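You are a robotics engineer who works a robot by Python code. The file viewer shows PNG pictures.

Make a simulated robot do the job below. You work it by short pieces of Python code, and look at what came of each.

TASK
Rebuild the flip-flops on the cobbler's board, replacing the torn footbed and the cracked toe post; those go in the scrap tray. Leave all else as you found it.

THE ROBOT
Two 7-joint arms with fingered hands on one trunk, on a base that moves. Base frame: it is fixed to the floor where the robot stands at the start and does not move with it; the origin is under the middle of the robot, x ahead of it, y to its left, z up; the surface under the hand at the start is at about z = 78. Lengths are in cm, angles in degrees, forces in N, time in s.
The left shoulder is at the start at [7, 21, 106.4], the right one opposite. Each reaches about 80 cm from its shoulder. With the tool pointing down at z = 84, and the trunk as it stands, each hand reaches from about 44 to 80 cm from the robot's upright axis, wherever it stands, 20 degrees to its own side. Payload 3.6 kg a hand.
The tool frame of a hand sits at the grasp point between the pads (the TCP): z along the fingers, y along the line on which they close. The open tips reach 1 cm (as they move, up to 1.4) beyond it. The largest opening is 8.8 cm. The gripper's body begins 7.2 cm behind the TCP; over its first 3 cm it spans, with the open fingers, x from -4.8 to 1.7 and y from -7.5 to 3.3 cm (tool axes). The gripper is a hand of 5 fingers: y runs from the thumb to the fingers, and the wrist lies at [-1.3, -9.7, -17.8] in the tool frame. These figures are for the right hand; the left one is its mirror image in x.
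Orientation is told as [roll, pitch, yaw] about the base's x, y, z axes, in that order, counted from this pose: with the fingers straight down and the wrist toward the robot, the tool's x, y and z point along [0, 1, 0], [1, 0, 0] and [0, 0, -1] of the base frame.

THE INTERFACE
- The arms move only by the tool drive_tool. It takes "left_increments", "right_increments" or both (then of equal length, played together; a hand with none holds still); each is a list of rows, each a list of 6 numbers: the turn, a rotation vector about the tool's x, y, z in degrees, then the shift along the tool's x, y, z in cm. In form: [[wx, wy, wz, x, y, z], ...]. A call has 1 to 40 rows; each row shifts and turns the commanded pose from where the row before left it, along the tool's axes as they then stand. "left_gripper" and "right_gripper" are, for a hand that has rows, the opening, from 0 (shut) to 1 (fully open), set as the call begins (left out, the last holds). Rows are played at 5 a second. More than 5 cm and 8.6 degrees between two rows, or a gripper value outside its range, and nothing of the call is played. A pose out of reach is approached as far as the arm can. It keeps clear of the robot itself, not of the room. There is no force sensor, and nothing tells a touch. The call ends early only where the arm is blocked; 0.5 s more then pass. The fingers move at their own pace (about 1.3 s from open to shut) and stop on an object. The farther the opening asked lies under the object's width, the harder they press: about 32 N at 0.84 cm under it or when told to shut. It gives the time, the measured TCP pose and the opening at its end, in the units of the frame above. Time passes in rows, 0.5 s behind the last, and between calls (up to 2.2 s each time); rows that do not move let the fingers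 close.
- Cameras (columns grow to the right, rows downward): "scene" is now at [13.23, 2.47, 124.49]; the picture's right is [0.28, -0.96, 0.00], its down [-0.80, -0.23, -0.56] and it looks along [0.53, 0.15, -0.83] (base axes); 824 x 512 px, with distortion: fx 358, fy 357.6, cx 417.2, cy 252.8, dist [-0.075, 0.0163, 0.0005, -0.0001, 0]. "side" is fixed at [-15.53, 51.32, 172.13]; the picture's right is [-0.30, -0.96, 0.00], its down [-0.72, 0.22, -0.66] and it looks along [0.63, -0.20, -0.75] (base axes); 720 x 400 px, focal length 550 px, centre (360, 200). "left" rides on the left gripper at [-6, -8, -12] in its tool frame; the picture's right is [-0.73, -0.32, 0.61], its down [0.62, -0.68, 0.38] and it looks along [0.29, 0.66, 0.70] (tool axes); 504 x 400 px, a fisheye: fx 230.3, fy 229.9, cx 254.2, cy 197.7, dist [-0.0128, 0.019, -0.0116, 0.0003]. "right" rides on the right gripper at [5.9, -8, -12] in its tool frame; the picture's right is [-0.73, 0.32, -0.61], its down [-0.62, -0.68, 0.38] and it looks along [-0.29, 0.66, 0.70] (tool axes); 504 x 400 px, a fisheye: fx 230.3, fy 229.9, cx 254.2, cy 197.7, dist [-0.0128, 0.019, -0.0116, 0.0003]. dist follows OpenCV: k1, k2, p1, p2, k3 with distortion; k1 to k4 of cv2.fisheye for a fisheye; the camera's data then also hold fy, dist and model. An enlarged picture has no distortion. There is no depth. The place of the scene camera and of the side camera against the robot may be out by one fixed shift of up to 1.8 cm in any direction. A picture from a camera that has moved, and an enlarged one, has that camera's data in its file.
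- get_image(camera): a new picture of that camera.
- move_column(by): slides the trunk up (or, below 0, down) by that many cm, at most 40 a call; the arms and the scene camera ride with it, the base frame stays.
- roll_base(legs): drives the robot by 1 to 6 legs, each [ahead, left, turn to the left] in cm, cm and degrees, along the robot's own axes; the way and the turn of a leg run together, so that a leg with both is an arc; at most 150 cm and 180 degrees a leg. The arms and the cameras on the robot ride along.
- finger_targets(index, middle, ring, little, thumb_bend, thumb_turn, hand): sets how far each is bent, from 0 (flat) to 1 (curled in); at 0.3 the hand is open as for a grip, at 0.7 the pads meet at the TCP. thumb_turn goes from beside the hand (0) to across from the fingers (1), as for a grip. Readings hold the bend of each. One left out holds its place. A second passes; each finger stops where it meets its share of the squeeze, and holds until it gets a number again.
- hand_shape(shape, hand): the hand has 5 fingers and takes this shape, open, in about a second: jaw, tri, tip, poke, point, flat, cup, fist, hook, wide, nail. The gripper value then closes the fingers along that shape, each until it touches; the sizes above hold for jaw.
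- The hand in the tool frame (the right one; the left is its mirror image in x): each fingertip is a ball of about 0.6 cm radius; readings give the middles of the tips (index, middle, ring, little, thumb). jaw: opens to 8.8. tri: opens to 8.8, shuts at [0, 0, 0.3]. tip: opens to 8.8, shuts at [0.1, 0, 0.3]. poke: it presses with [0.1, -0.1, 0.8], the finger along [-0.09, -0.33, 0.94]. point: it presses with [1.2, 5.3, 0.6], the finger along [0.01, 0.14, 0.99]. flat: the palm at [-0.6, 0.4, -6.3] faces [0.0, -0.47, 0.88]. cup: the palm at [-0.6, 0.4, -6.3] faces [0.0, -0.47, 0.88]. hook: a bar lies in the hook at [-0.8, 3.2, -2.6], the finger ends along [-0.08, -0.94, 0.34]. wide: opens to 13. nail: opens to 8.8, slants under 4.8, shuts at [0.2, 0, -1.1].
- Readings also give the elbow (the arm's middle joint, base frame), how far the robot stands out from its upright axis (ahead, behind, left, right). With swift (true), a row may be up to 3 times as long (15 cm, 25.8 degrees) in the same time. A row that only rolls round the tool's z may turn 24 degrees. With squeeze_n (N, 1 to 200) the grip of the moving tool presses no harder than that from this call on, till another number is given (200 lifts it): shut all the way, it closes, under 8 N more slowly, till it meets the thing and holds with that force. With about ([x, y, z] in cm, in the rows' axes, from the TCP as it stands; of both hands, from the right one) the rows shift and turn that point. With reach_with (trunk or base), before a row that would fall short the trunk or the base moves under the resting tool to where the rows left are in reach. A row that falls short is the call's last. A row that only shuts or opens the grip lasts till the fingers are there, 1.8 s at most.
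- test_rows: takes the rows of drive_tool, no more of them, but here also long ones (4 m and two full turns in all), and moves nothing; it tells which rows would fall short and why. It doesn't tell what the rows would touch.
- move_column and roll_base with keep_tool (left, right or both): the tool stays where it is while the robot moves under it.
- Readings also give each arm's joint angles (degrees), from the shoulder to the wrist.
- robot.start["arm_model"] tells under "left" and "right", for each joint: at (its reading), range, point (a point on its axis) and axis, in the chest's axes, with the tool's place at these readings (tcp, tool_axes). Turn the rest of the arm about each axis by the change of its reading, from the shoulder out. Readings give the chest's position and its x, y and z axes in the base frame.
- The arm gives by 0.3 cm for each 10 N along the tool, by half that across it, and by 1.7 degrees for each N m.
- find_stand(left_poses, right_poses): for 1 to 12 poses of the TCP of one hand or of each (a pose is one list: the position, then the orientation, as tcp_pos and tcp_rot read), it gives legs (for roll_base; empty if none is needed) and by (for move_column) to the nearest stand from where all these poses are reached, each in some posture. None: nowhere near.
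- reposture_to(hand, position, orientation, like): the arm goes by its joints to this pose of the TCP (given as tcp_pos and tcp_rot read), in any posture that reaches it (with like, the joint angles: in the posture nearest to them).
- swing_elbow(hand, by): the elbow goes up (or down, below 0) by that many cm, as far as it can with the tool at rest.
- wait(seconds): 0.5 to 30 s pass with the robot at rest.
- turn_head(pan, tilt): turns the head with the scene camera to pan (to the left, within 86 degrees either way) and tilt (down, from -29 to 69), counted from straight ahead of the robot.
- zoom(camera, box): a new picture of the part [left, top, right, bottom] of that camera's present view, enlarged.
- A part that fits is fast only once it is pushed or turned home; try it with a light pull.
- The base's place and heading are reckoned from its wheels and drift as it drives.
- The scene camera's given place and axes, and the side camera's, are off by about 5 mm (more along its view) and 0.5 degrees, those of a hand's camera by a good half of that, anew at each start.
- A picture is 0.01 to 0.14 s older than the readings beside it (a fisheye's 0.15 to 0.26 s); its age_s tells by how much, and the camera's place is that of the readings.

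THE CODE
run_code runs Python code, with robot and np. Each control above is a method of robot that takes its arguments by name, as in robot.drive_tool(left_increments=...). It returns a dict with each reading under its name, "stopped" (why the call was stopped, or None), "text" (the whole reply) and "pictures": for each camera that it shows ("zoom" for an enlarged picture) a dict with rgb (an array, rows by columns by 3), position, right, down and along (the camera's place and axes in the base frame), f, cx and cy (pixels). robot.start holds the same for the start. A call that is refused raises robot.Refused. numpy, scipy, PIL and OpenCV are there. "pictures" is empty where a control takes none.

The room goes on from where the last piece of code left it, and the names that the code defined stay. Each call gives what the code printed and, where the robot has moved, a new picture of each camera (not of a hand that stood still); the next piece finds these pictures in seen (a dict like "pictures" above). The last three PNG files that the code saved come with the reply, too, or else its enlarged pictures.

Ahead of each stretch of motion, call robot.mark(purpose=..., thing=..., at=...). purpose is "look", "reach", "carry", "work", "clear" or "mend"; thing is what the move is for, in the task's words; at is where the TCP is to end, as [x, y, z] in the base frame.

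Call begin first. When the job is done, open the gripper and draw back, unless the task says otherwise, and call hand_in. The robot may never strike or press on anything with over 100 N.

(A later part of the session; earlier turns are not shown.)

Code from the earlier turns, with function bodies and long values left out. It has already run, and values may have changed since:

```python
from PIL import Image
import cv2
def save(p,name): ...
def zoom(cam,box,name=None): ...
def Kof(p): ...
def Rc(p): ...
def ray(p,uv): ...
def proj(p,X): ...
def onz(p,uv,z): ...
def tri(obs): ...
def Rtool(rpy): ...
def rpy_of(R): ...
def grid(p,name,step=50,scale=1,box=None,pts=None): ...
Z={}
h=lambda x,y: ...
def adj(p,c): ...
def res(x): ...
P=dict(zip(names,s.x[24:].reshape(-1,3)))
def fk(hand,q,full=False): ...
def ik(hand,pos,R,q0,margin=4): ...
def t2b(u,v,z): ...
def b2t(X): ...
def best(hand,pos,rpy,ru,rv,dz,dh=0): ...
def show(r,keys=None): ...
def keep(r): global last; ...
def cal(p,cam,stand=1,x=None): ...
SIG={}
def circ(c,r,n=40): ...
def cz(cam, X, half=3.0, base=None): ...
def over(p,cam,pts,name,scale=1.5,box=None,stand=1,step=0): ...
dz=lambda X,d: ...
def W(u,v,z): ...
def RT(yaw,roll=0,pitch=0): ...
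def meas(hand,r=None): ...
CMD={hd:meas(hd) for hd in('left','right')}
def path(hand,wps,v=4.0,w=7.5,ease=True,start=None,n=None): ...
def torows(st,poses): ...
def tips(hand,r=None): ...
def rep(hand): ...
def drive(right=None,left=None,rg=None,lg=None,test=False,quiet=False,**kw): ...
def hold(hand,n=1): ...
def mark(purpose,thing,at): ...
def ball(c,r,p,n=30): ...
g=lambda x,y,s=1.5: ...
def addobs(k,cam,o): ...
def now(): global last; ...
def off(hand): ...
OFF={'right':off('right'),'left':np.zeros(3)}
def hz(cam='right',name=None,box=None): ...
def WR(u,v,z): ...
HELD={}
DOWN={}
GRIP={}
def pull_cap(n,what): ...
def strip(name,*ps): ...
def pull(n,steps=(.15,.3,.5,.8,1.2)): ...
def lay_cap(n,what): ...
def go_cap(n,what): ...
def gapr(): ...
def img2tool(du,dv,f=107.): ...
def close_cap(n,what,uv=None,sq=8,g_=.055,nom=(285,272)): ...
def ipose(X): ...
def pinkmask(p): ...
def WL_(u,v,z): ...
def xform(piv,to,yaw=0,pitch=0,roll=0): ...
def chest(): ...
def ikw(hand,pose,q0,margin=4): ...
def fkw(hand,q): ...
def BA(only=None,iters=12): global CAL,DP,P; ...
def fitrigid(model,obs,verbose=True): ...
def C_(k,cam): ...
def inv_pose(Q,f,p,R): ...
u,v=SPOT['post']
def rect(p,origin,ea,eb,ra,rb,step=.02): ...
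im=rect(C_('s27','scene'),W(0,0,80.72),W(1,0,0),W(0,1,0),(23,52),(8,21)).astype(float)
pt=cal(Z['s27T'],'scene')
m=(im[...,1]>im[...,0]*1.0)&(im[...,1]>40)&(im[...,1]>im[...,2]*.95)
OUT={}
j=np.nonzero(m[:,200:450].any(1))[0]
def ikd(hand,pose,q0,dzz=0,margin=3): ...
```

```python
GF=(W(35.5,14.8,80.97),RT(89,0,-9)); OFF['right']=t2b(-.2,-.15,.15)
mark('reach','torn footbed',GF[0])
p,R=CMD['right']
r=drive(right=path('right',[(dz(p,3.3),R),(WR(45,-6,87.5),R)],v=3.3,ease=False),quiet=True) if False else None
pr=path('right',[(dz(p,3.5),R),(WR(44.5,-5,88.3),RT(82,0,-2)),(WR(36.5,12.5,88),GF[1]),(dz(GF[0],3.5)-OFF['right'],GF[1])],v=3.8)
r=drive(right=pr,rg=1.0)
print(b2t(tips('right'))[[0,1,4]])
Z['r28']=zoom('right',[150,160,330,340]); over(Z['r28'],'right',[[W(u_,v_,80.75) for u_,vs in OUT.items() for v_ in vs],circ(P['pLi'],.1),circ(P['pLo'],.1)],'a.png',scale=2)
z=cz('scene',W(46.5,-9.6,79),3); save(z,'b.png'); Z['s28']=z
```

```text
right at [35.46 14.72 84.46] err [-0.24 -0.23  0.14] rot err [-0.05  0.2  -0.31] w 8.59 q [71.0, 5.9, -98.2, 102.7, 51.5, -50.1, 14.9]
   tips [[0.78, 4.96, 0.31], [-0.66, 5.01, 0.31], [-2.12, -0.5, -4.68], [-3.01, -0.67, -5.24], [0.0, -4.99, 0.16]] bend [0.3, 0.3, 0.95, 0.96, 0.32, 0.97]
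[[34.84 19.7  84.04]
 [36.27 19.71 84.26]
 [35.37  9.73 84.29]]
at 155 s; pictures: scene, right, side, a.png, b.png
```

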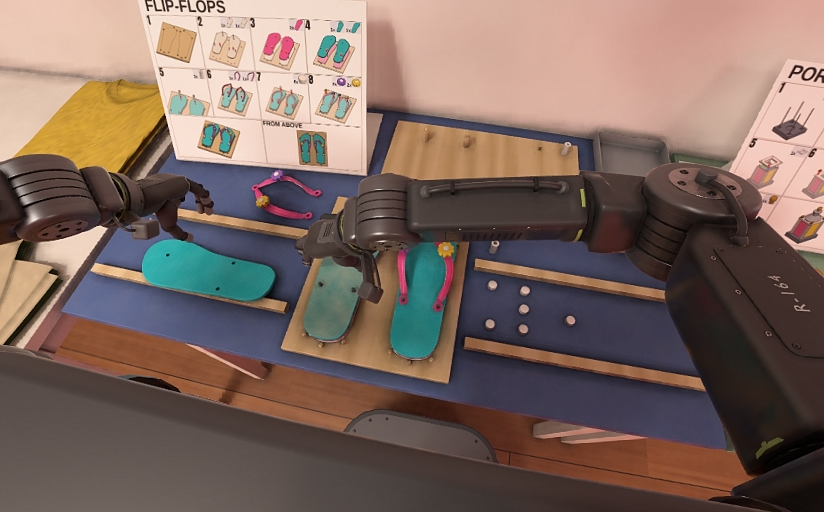

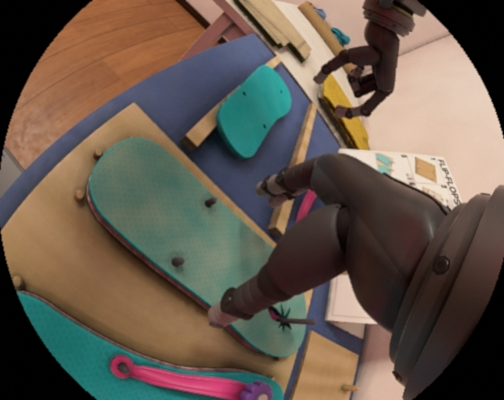

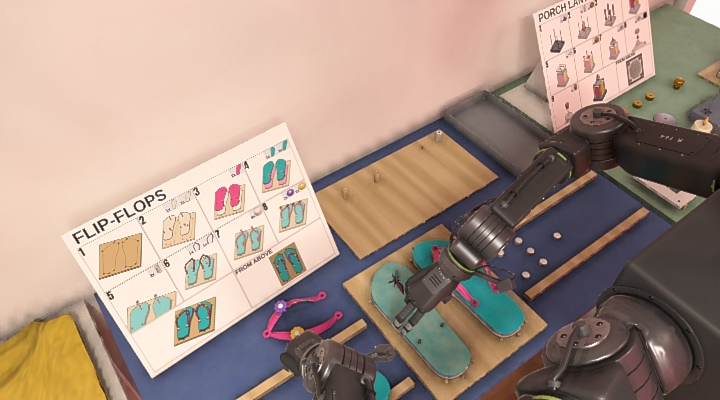

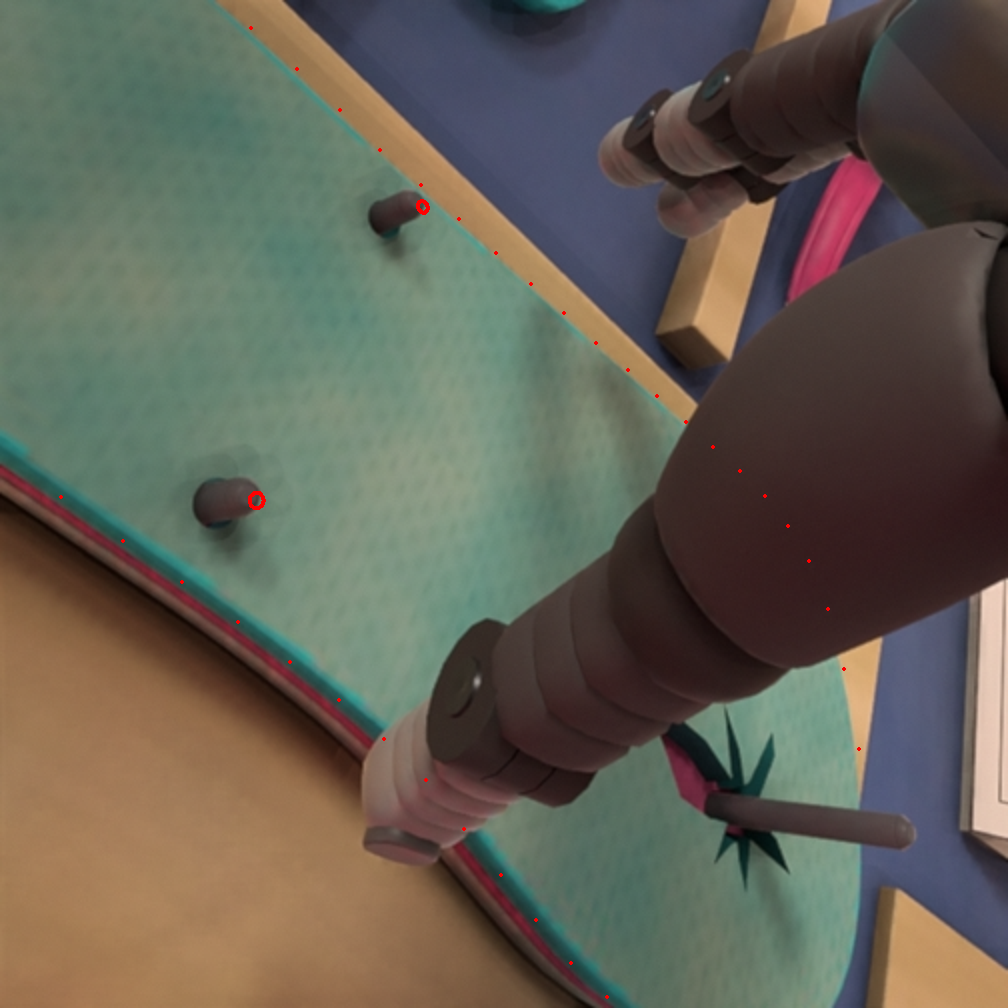

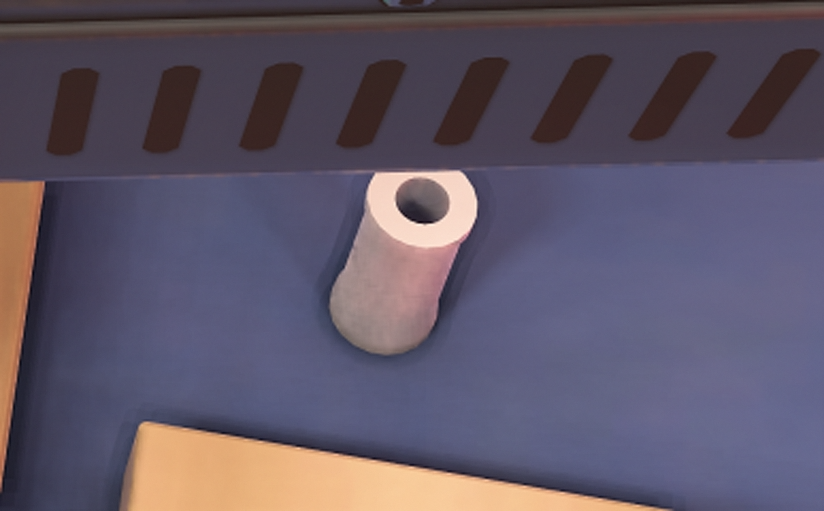

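```python
addobs('r28','right',dict(pLi=h(253,494),pLo=h(417,202),pLt=h(909,833)))
GF=(W(35.55,14.88,80.95),GF[1]); g0=GF[0]-OFF['right']
r=drive(right=[(dz(g0,e),GF[1]) for e in(2.6,1.5,.6,.15,0)]); print(b2t(tips('right'))[[0,1,4]])
BOXB=[130,140,350,360]
a=zoom('right',BOXB)
mark('work','torn footbed',dz(GF[0],5))
r=drive(right=hold('right',6),rg=.74,squeeze_n=15); print(b2t(tips('right'))[[0,1,4]])
b=zoom('right',BOXB); Z['r29']=b; strip('a.png',a,b)
z=cz('left',W(35.5,18.7,80.7),3); grid(z,'b.png',scale=2,step=0)
z=zoom('right',[190,270,270,350]); grid(z,'c.png',scale=2,step=0)
```

```text
right at [35.56 14.95 80.87] err [-0.19 -0.08  0.07] rot err [-0.05  0.1  -0.31] w 8.59 q [67.1, 5.2, -100.3, 98.7, 48.2, -47.0, 13.6]
   tips [[0.78, 4.96, 0.31], [-0.66, 5.01, 0.31], [-2.12, -0.5, -4.68], [-3.01, -0.67, -5.24], [0.0, -4.99, 0.16]] bend [0.3, 0.3, 0.95, 0.96, 0.32, 0.97]
[[34.95 19.92 80.45]
 [36.38 19.94 80.67]
 [35.48  9.96 80.7 ]]
right at [35.57 14.9  80.85] err [-0.18 -0.13  0.05] rot err [-0.15  0.1  -0.31] w 7.66 q [67.1, 5.2, -100.3, 98.7, 48.2, -47.1, 13.7]
   tips [[0.75, 4.26, 0.43], [-0.69, 4.2, 0.28], [-2.12, -0.61, -5.23], [-3.01, -0.55, -5.79], [0.01, -4.42, 0.31]] bend [0.36, 0.37, 1.0, 1.0, 0.34, 0.98]
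[[34.99 19.18 80.31]
 [36.39 19.08 80.68]
 [35.51 10.48 80.54]]
at 158 s; pictures: scene, right, side, a.png, b.png, c.png
```

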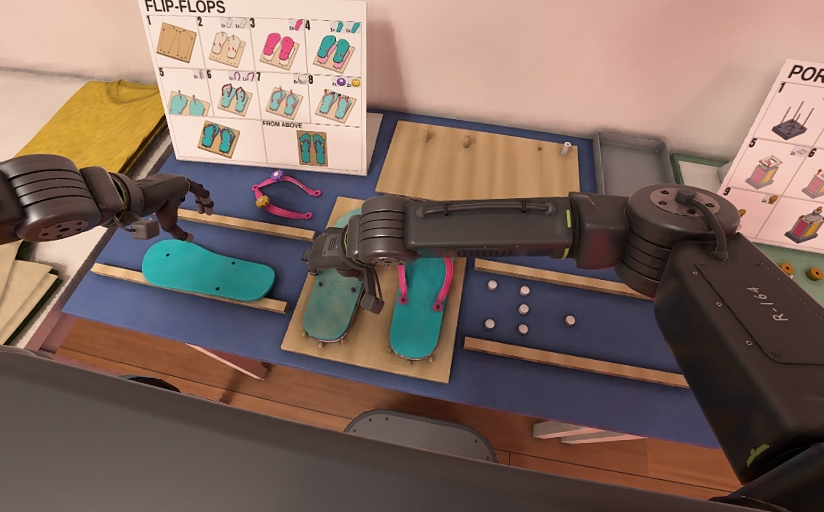

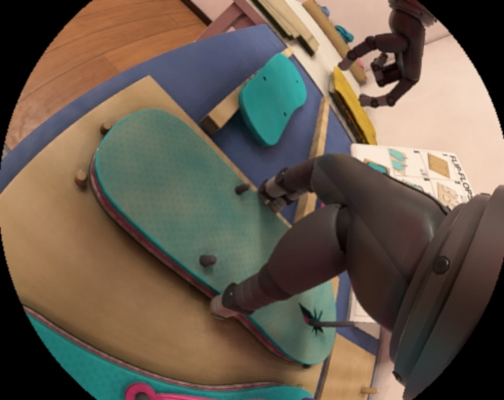

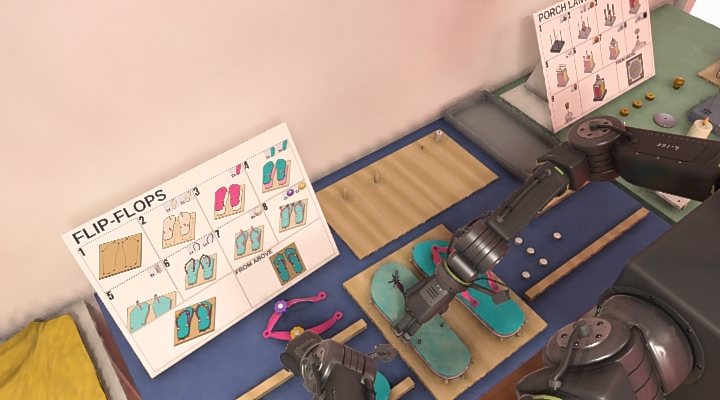

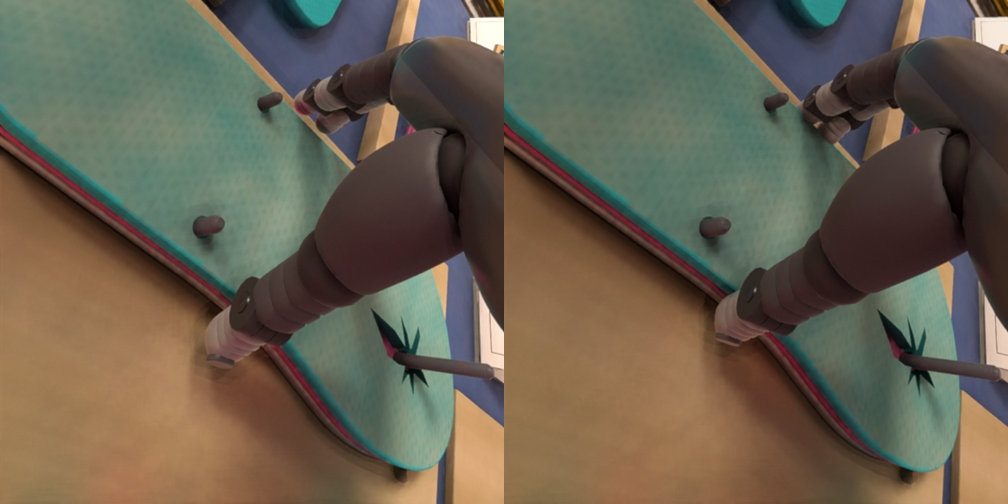

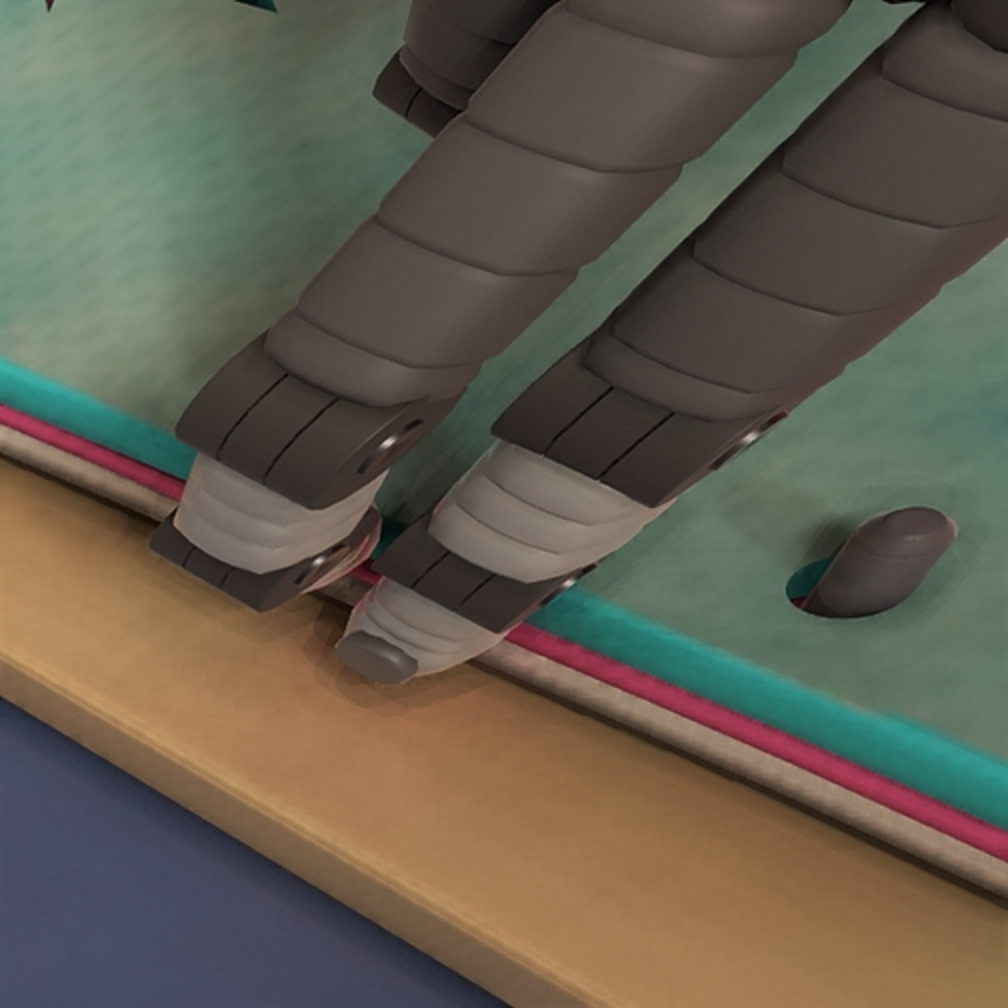

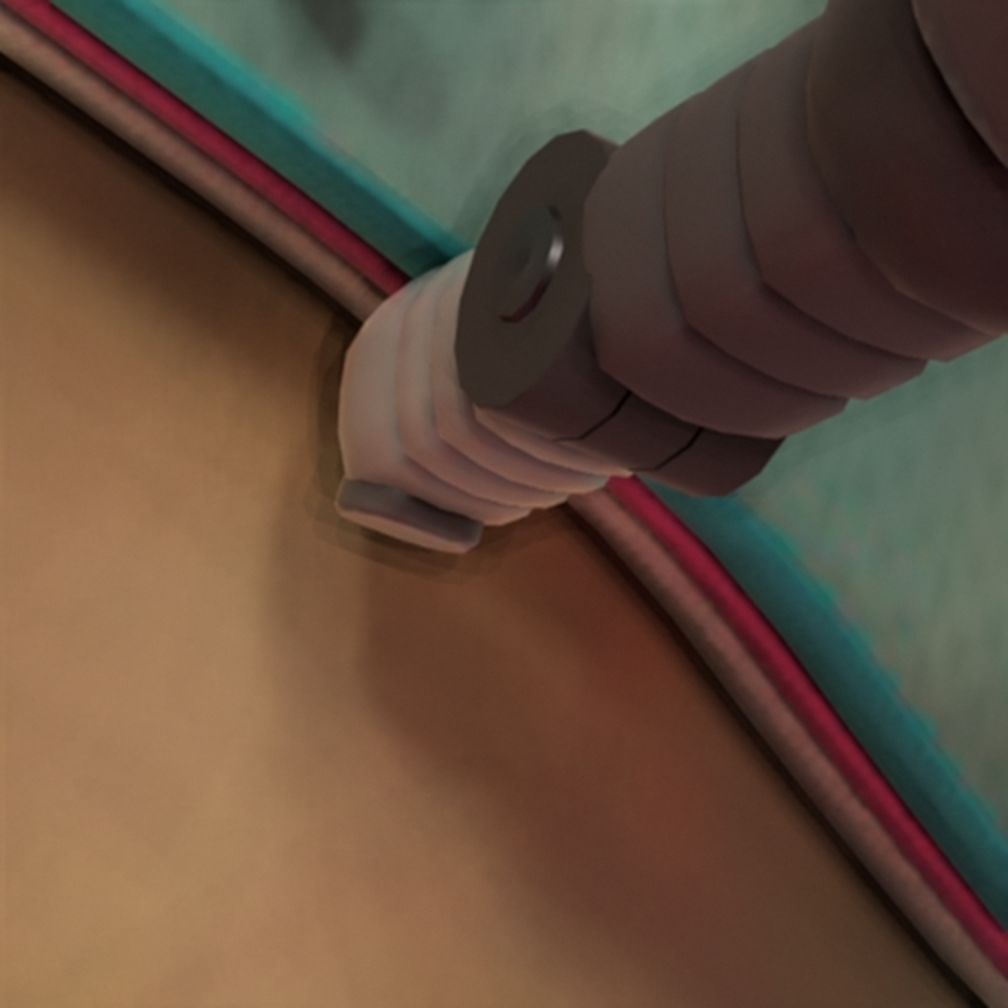

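```python
p,R=CMD['right']; GRIP['torn']=(CMD['right'],dict(last))
r=drive(right=[(dz(p,e),R) for e in(.12,.3,.55,.85)])
b=zoom('right',BOXB); strip('a.png',Z['r29'],b)
z=zoom('left',[370,30,504,230]); z=cz('left',W(41,17,81),7); grid(z,'b.png',scale=2,step=0)
```

```text
right at [35.61 14.86 81.79] err [-0.14 -0.17  0.14] rot err [ 0.05  0.1  -0.31] w 7.66 q [67.9, 5.4, -99.7, 99.6, 48.9, -47.8, 13.8]
   tips [[0.75, 4.26, 0.43], [-0.69, 4.2, 0.28], [-2.14, -0.43, -5.5], [-3.12, -0.44, -5.96], [0.01, -4.41, 0.29]] bend [0.36, 0.37, 1.0, 1.0, 0.34, 0.98]
at 160 s; pictures: scene, right, side, a.png, b.png
```

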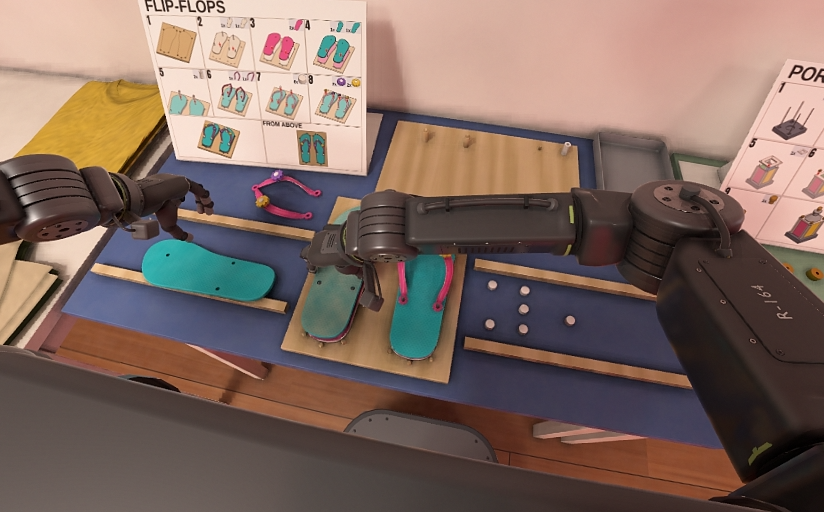

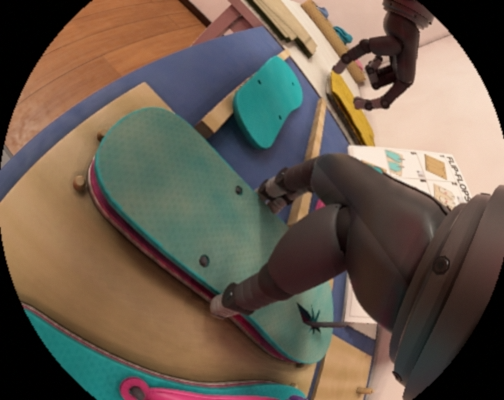

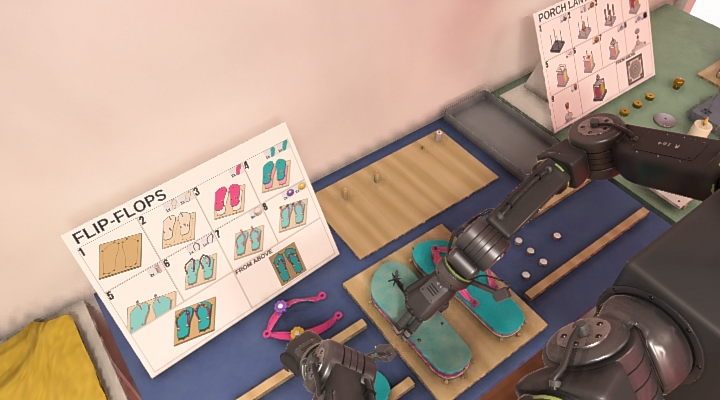

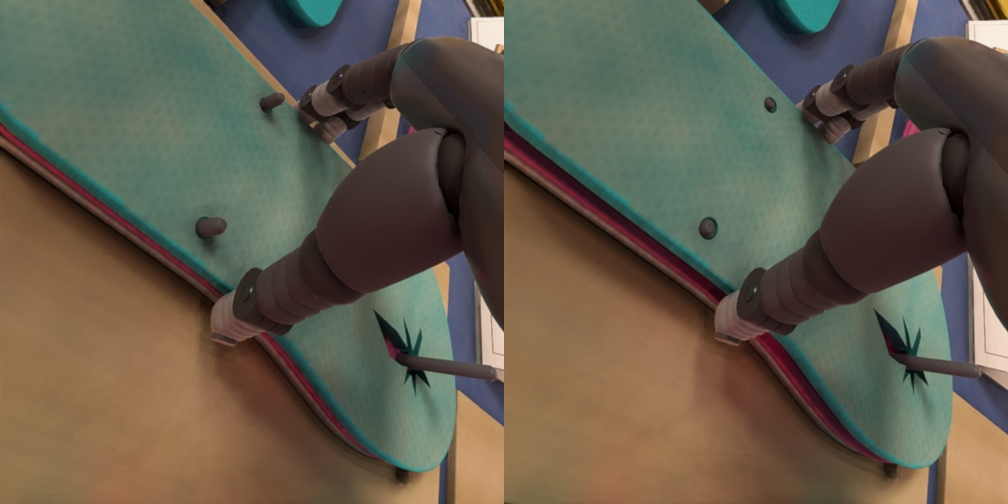

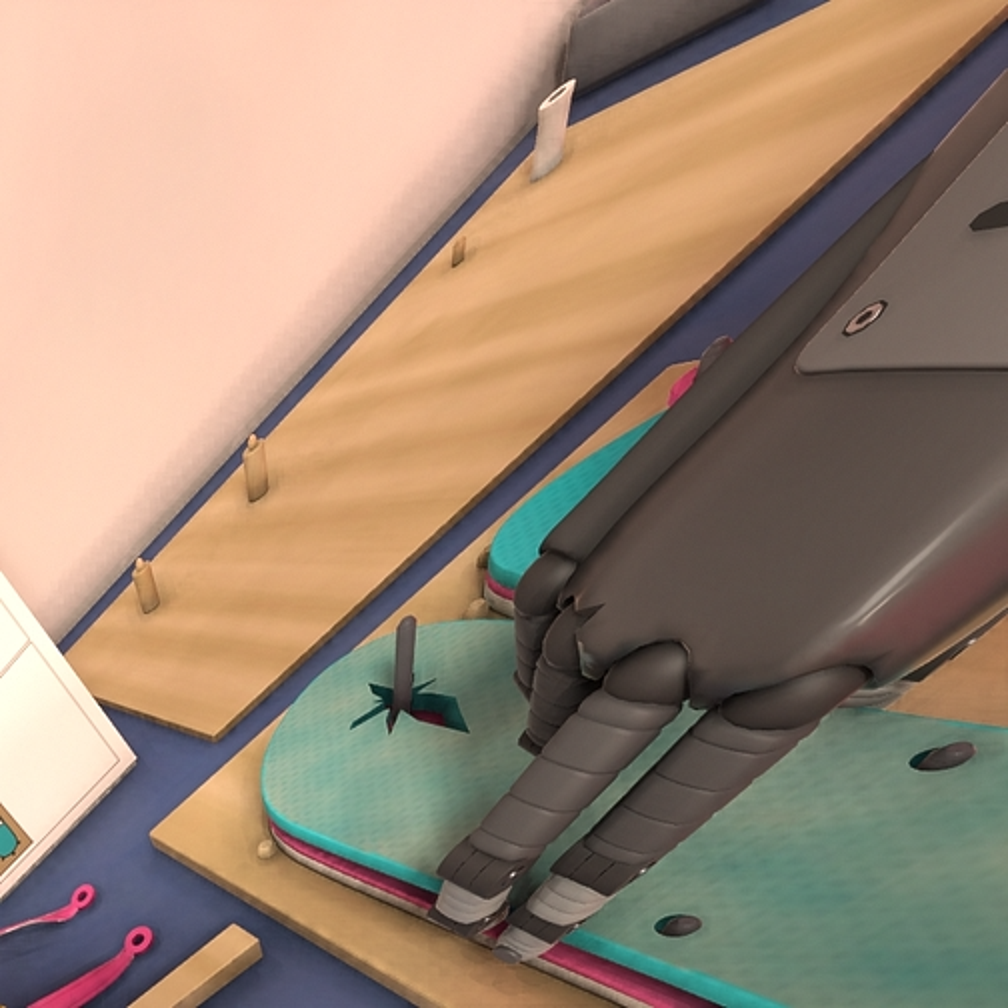

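```python
r=drive(right=[(dz(p,e),R) for e in(1.3,1.9,2.6,3.4,4.3,5.3,6.3,7)])
b=zoom('right',BOXB); strip('a.png',Z['r29'],b)
z=cz('left',W(41,17,84),8); grid(z,'b.png',scale=2,step=0)
```

```text
right at [35.57 14.86 87.96] err [-0.18 -0.17  0.16] rot err [ 0.05  0.1  -0.31] w 5.22 q [74.8, 5.9, -95.6, 105.3, 55.4, -52.9, 15.6]
   tips [[0.75, 3.22, 0.43], [-0.74, 3.08, 0.44], [-2.11, -0.57, -4.81], [-3.03, -0.66, -5.25], [0.0, -2.96, 0.34]] bend [0.46, 0.47, 0.96, 0.97, 0.45, 1.0]
at 162 s; pictures: scene, right, side, a.png, b.png
```

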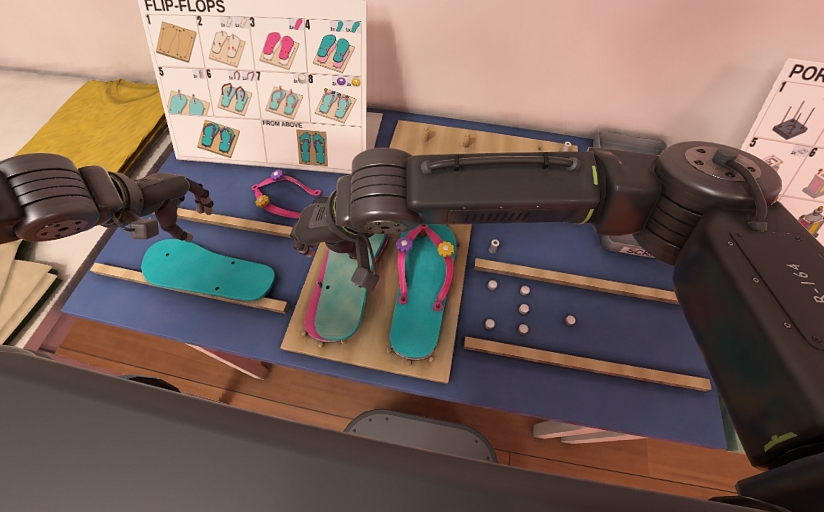

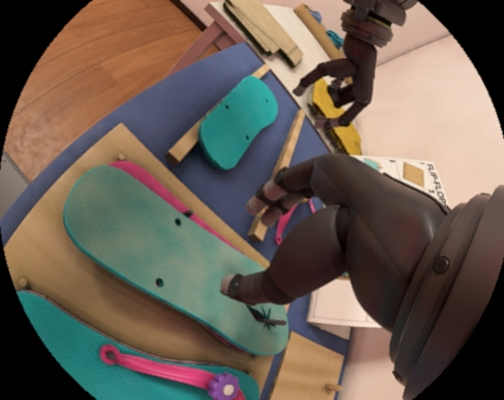

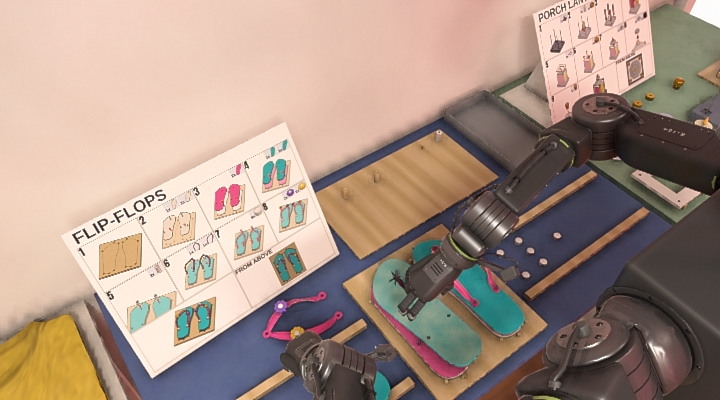

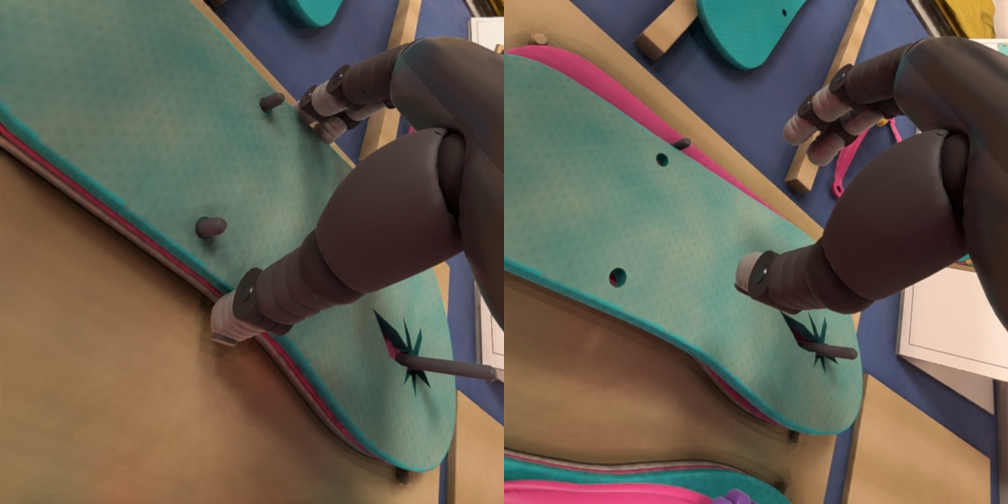

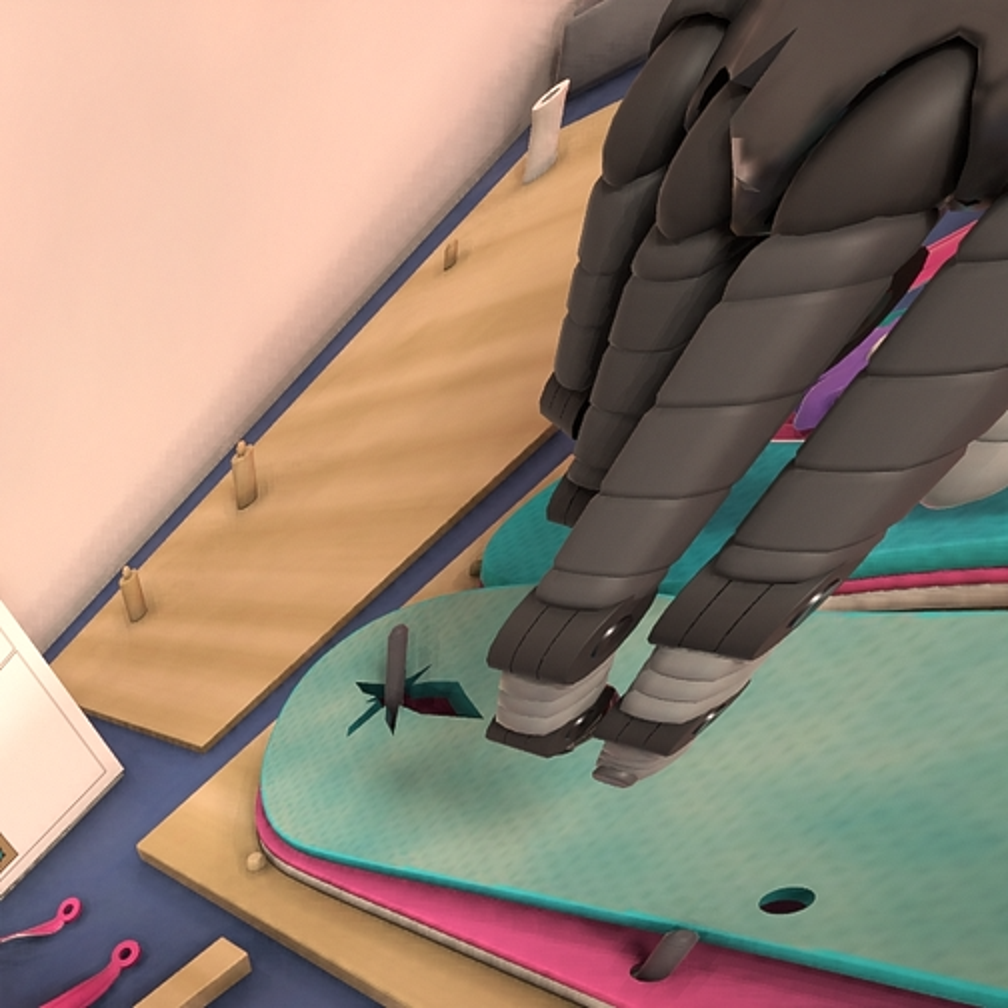

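```python
Z['r30']=zoom('right',[50,150,300,370]); Z['s30']=zoom('scene',[295,235,400,352]); Z['d30']=zoom('side',[360,245,500,385]); Z['l30']=z
Z['l30B']=cz('left',W(30,15,82),5)
grid(Z['r30'],'a.png',scale=2,step=0); Image.fromarray(np.vstack([Z['s30']['rgb'][:,:720],Z['d30']['rgb']])).save('b.png'); grid(Z['l30B'],'c.png',scale=2,step=0)
```

```text
at 162 s; pictures: a.png, b.png, c.png
```

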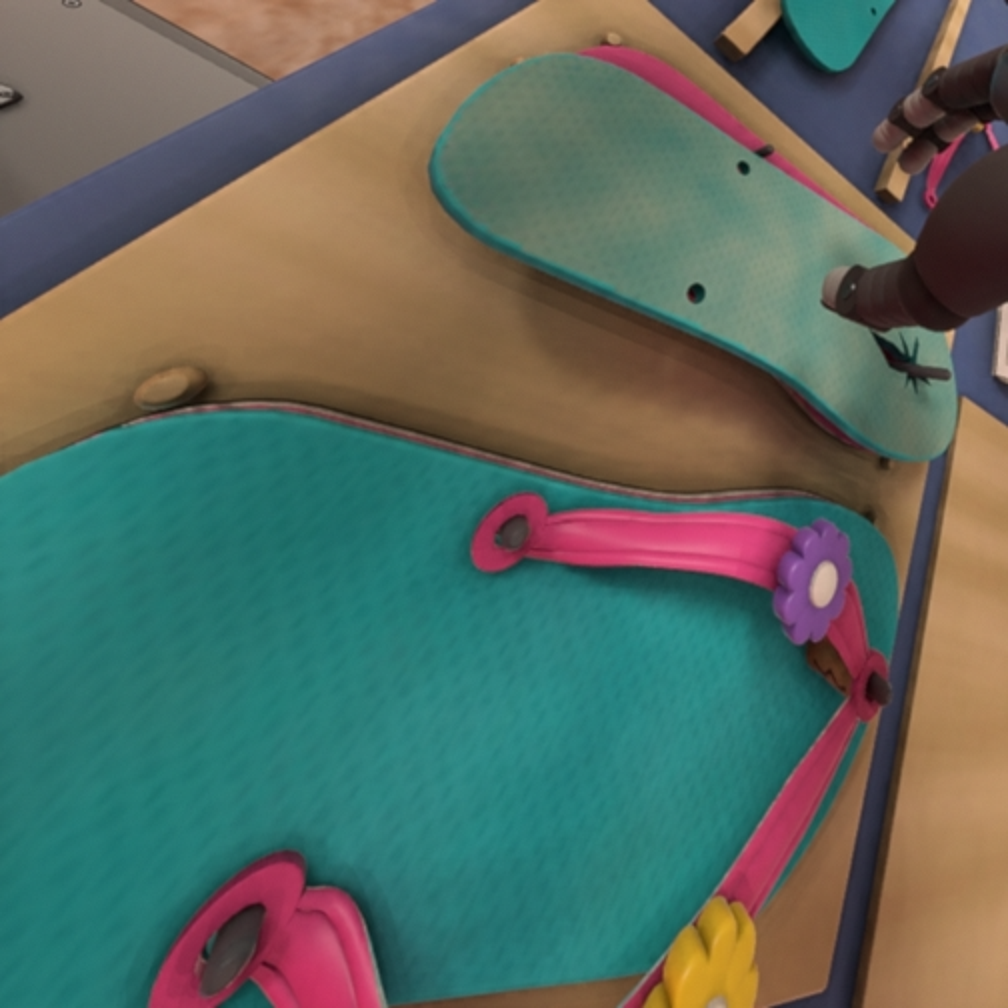

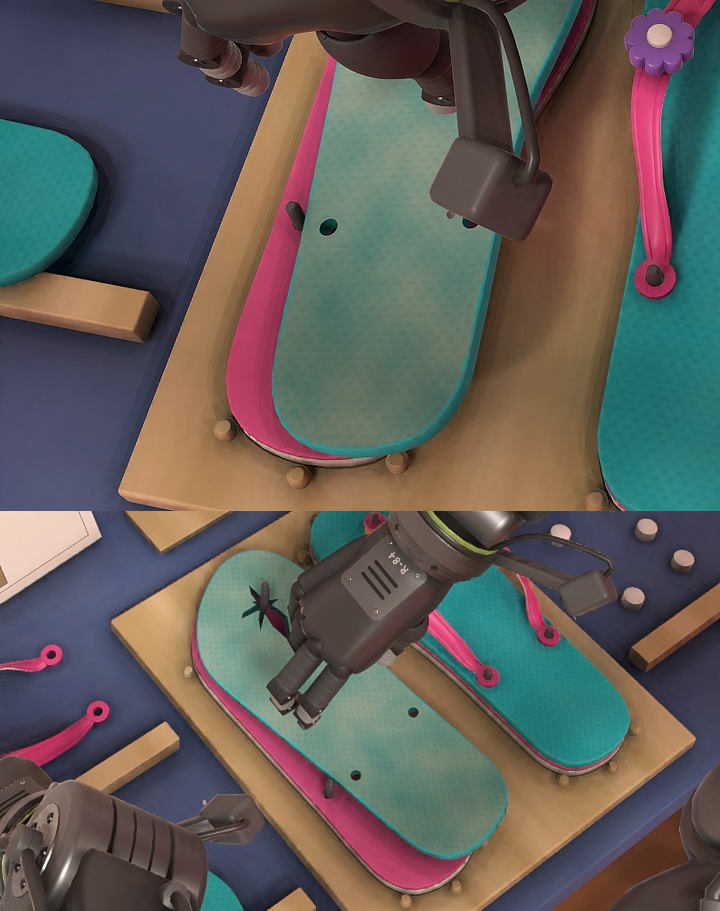

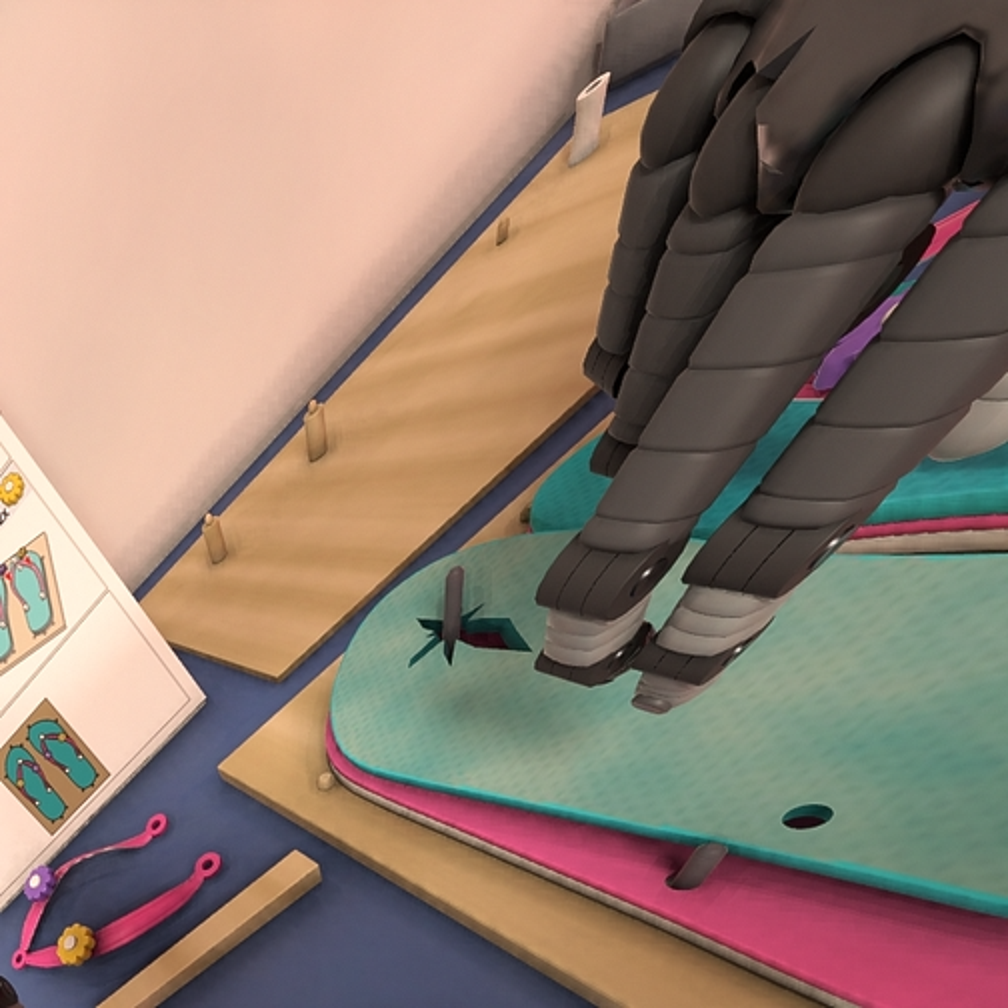

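```python
ps=C_('s27','scene')
ZT=80.83
MF=dict(ho=onz(ps,g(569,516,1.8),ZT),hi=onz(ps,g(765,549,1.8),ZT),tip=onz(ps,g(800,260,1.8),ZT))
print({k:b2t(v) for k,v in MF.items()})
Q,f=fitrigid(MF,[(cal(Z['r30'],'right'),dict(ho=h(743,167),hi=h(696,292))),(cal(Z['s30'],'scene'),dict(ho=(328,227),hi=(470,220))) if False else (cal(Z['s30'],'scene'),dict(ho=(328,227))),
  (cal(Z['d30'],'side'),dict(ho=(356,775-511),hi=(413,712-511))),(cal(Z['l30B'],'left'),dict(ho=h(807,816),tip=h(529,650))),(dict(position=dz(P['pLt'],20),right=np.array([1.,0,0]),down=np.array([0,-1.,0]),along=np.array([0,0,-1.]),f=100,cx=0,cy=0),dict(ht=(0,0)))][:4]) 
MF['ht']=np.r_[P['pLt'][:2],ZT]
vert=dict(position=dz(P['pLt'],20),right=np.array([1.,0,0]),down=np.array([0,-1.,0]),along=np.array([0,0,-1.]),f=100,cx=0,cy=0)
Q,f=fitrigid(MF,[(cal(Z['r30'],'right'),dict(ho=h(743,167),hi=h(696,292))),(cal(Z['s30'],'scene'),dict(ho=(328,227))),
  (cal(Z['d30'],'side'),dict(ho=(356,775-511),hi=(413,712-511))),(cal(Z['l30B'],'left'),dict(ho=h(807,816),tip=h(529,650))),(vert,dict(ht=(0,0)))])
EDGE={u_:(a+.2,b-.05) for u_,(a,b) in OUT.items()}
for u_ in(30,34,35,36,37,38): print(u_,b2t(f(W(u_,EDGE[u_][0],80.5))),b2t(f(W(u_,EDGE[u_][1],80.5))))
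pts=[f(W(u_,v_,80.75)) for u_,vs in EDGE.items() for v_ in vs]
over(Z['r30'],'right',[pts],'a.png',scale=3,box=[200,0,504,260]); over(Z['d30'],'side',[pts],'b.png',scale=2)
```

```text
{'ho': array([32.89, 17.6 , 80.83]), 'hi': array([32.96, 12.09, 80.83]), 'tip': array([41.99, 13.62, 80.83])}
rms 0.058 rot(u,v,z) [-11.9    1.25   8.09]
   ho [32.18 15.94 81.93] moved [-0.7  -1.66  1.1 ]
   hi [33.04 10.62 83.06] moved [ 0.08 -1.47  2.23]
   tip [41.76 13.34 82.42] moved [-0.23 -0.28  1.59]
rms 0.086 rot(u,v,z) [-12.48   1.91   7.42]
   ho [32.24 15.94 81.89] moved [-0.65 -1.66  1.06]
   hi [33.04 10.61 83.06] moved [ 0.08 -1.48  2.23]
   tip [41.79 13.22 82.31] moved [-0.2  -0.4   1.48]
   ht [45.38 12.91 82.3 ] moved [-0.13  0.06  1.47]
30 [30.2   9.41 83.04] [29.25 16.44 81.49]
34 [34.19  9.73 82.89] [33.2  17.   81.29]
35 [35.19  9.78 82.86] [34.19 17.14 81.24]
36 [36.2   9.82 82.83] [35.18 17.31 81.18]
37 [37.2   9.83 82.81] [36.16 17.47 81.13]
38 [38.22  9.78 82.8 ] [37.15 17.61 81.08]
at 162 s; pictures: a.png, b.png
```

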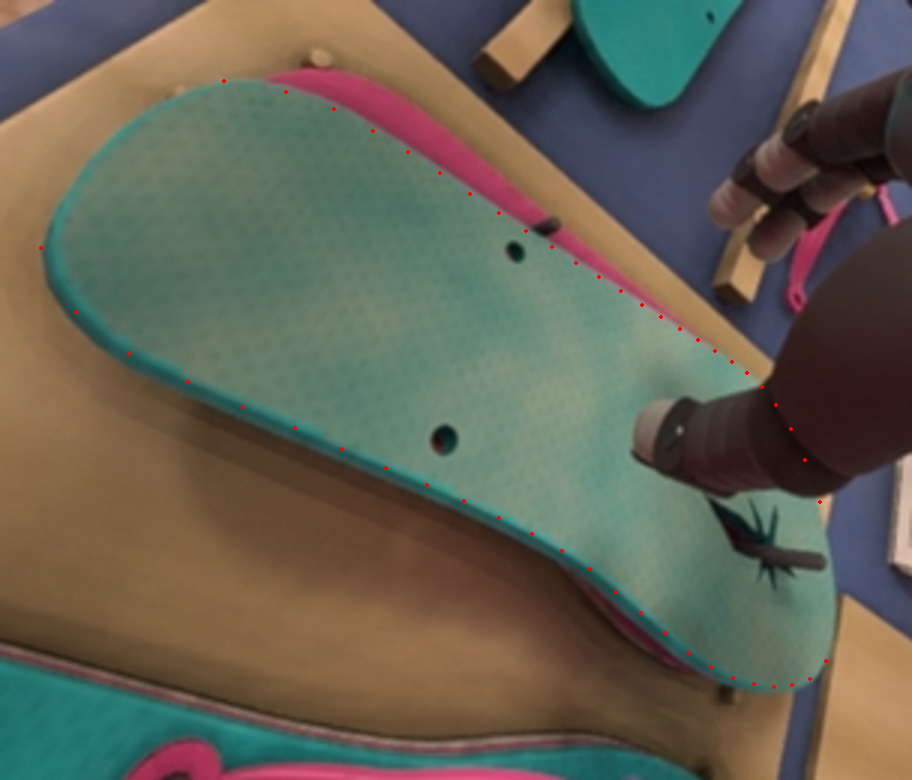

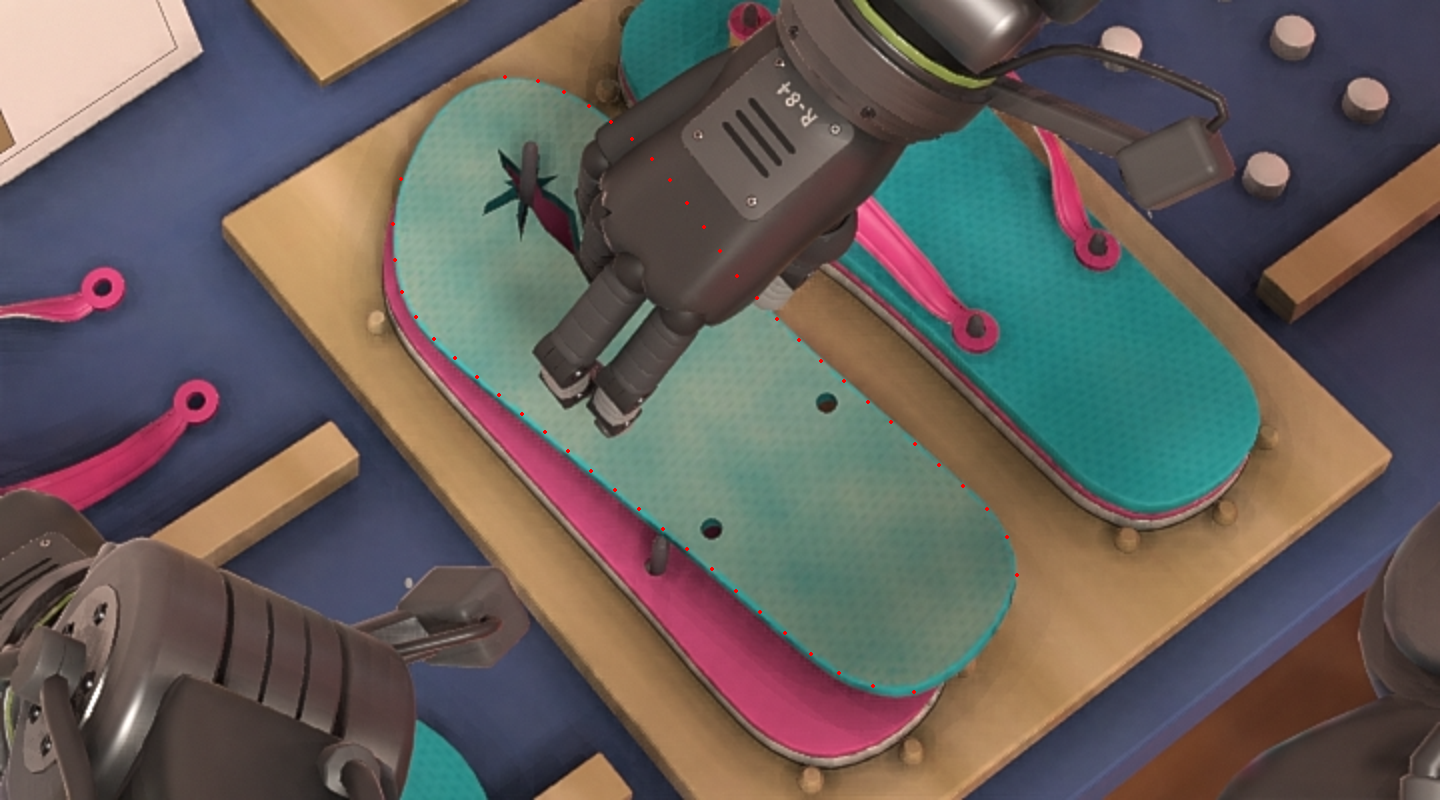

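```python
pm,Rm=meas('right'); pz=cal(Z['r30'],'right')
camT=Rm.T@(pz['position']-pm); RcT=Rc(pz)@Rm
def toolcam(p): 
    q=dict(p); q['position']=camT; q['right'],q['down'],q['along']=RcT; return q
def onx(p,uv,x):
    q=toolcam(p); d=ray(q,uv)[0]; return camT+d*(x-camT[0])/d[0]
zz_=zoom('right',[190,270,270,350])
for nm,p_,uv,tip in(('-4.42',zz_,h(525,262),(0,-4.42,.3)),('-2.2',Z['r3A'],h(697,597),(0,-2.22,.2)),('-4.99',Z['r28'],h(463,688),(0,-4.99,.16)),('-2.96',b,(258,271),(0,-2.96,.3)),('-1.0',HELD['Lt'],(240,378),(0,-.95,.25))):
    X=onx(p_,uv,.7); d=np.array(tip)-X; print(nm,X,'len',np.hypot(d[1],d[2]).round(2),'slant out',np.degrees(np.arctan2(-d[1],d[2])).round(0))
for nm,p_,uv,tip in(('i4.96',Z['r28'],h(643,124),(.78,4.96,.3)),('i2.17',Z['r3A'],h(828,16),(.71,2.17,.29)),('i0.88',HELD['Lt'],(270,37),(.78,.88,.33))):
    X=onx(p_,uv,1.35); d=np.array(tip)-X; print(nm,X,'len',np.hypot(d[1],d[2]).round(2),'slant out',np.degrees(np.arctan2(d[1],d[2])).round(0))
```

```text
-4.42 [ 0.7  -3.98 -1.04] len 1.41 slant out 18.0
-2.2 [ 0.7  -2.89 -1.26] len 1.6 slant out -25.0
-4.99 [ 0.7  -4.29 -1.14] len 1.48 slant out 28.0
-2.96 [ 0.7  -3.37 -1.31] len 1.66 slant out -14.0
-1.0 [ 0.7  -1.67 -1.2 ] len 1.62 slant out -26.0
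i4.96 [ 1.35  4.75 -0.73] len 1.05 slant out 12.0
i2.17 [ 1.35  3.28 -0.39] len 1.3 slant out -58.0
i0.88 [ 1.35  2.1  -0.27] len 1.36 slant out -64.0
at 162 s; pictures: 334_zoom.png
```

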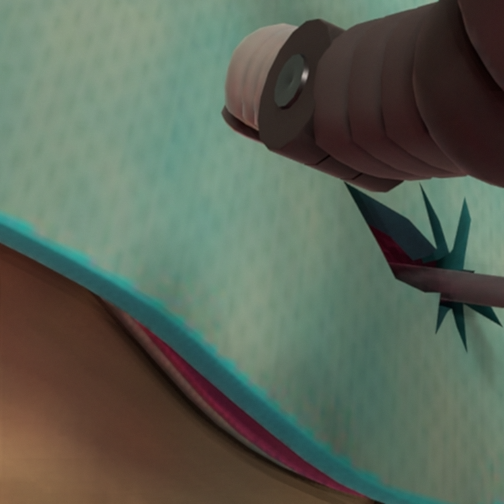

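```python
QF,fF=Q,f
def onF(u_,v_,z_,pit=-3): return (fF(W(u_,v_,z_))-OFF['right'],QF@RT(88.5,0,pit))
mark('mend','torn footbed',fF(W(36.3,14.45,80.52)))
pr=path('right',[onF(36.3,14.8,83.6)],n=4)+[onF(36.3,14.8,z_) for z_ in(82.6,81.6,80.9)]+[onF(36.3,14.65,80.55),onF(36.3,14.48,80.52)]
r=drive(right=pr,rg=1.0)
def inF(X): return b2t((np.array(X)-fF(np.zeros(3)))@QF)
print(inF(tips('right'))[[0,1,4]])
a=zoom('right',BOXB); z=cz('left',W(35.5,17.7,81),3.5); grid(a,'a.png',scale=2,step=0); grid(z,'b.png',scale=2,step=0)
```

```text
right at [35.85 13.31 82.13] err [-0.38 -0.12  0.19] rot err [ 0.42 -0.08  0.21] w 8.75 q [73.9, 0.4, -100.0, 89.8, 74.9, -55.1, -4.5]
   tips [[0.77, 4.89, 0.32], [-0.73, 5.18, 0.17], [-2.13, -0.57, -4.62], [-3.03, -0.66, -5.25], [-0.04, -4.98, 0.13]] bend [0.3, 0.29, 0.95, 0.96, 0.3, 0.97]
[[35.49 19.44 80.24]
 [36.98 19.69 80.48]
 [36.06  9.55 80.4 ]]
at 164 s; pictures: scene, right, side, a.png, b.png
```

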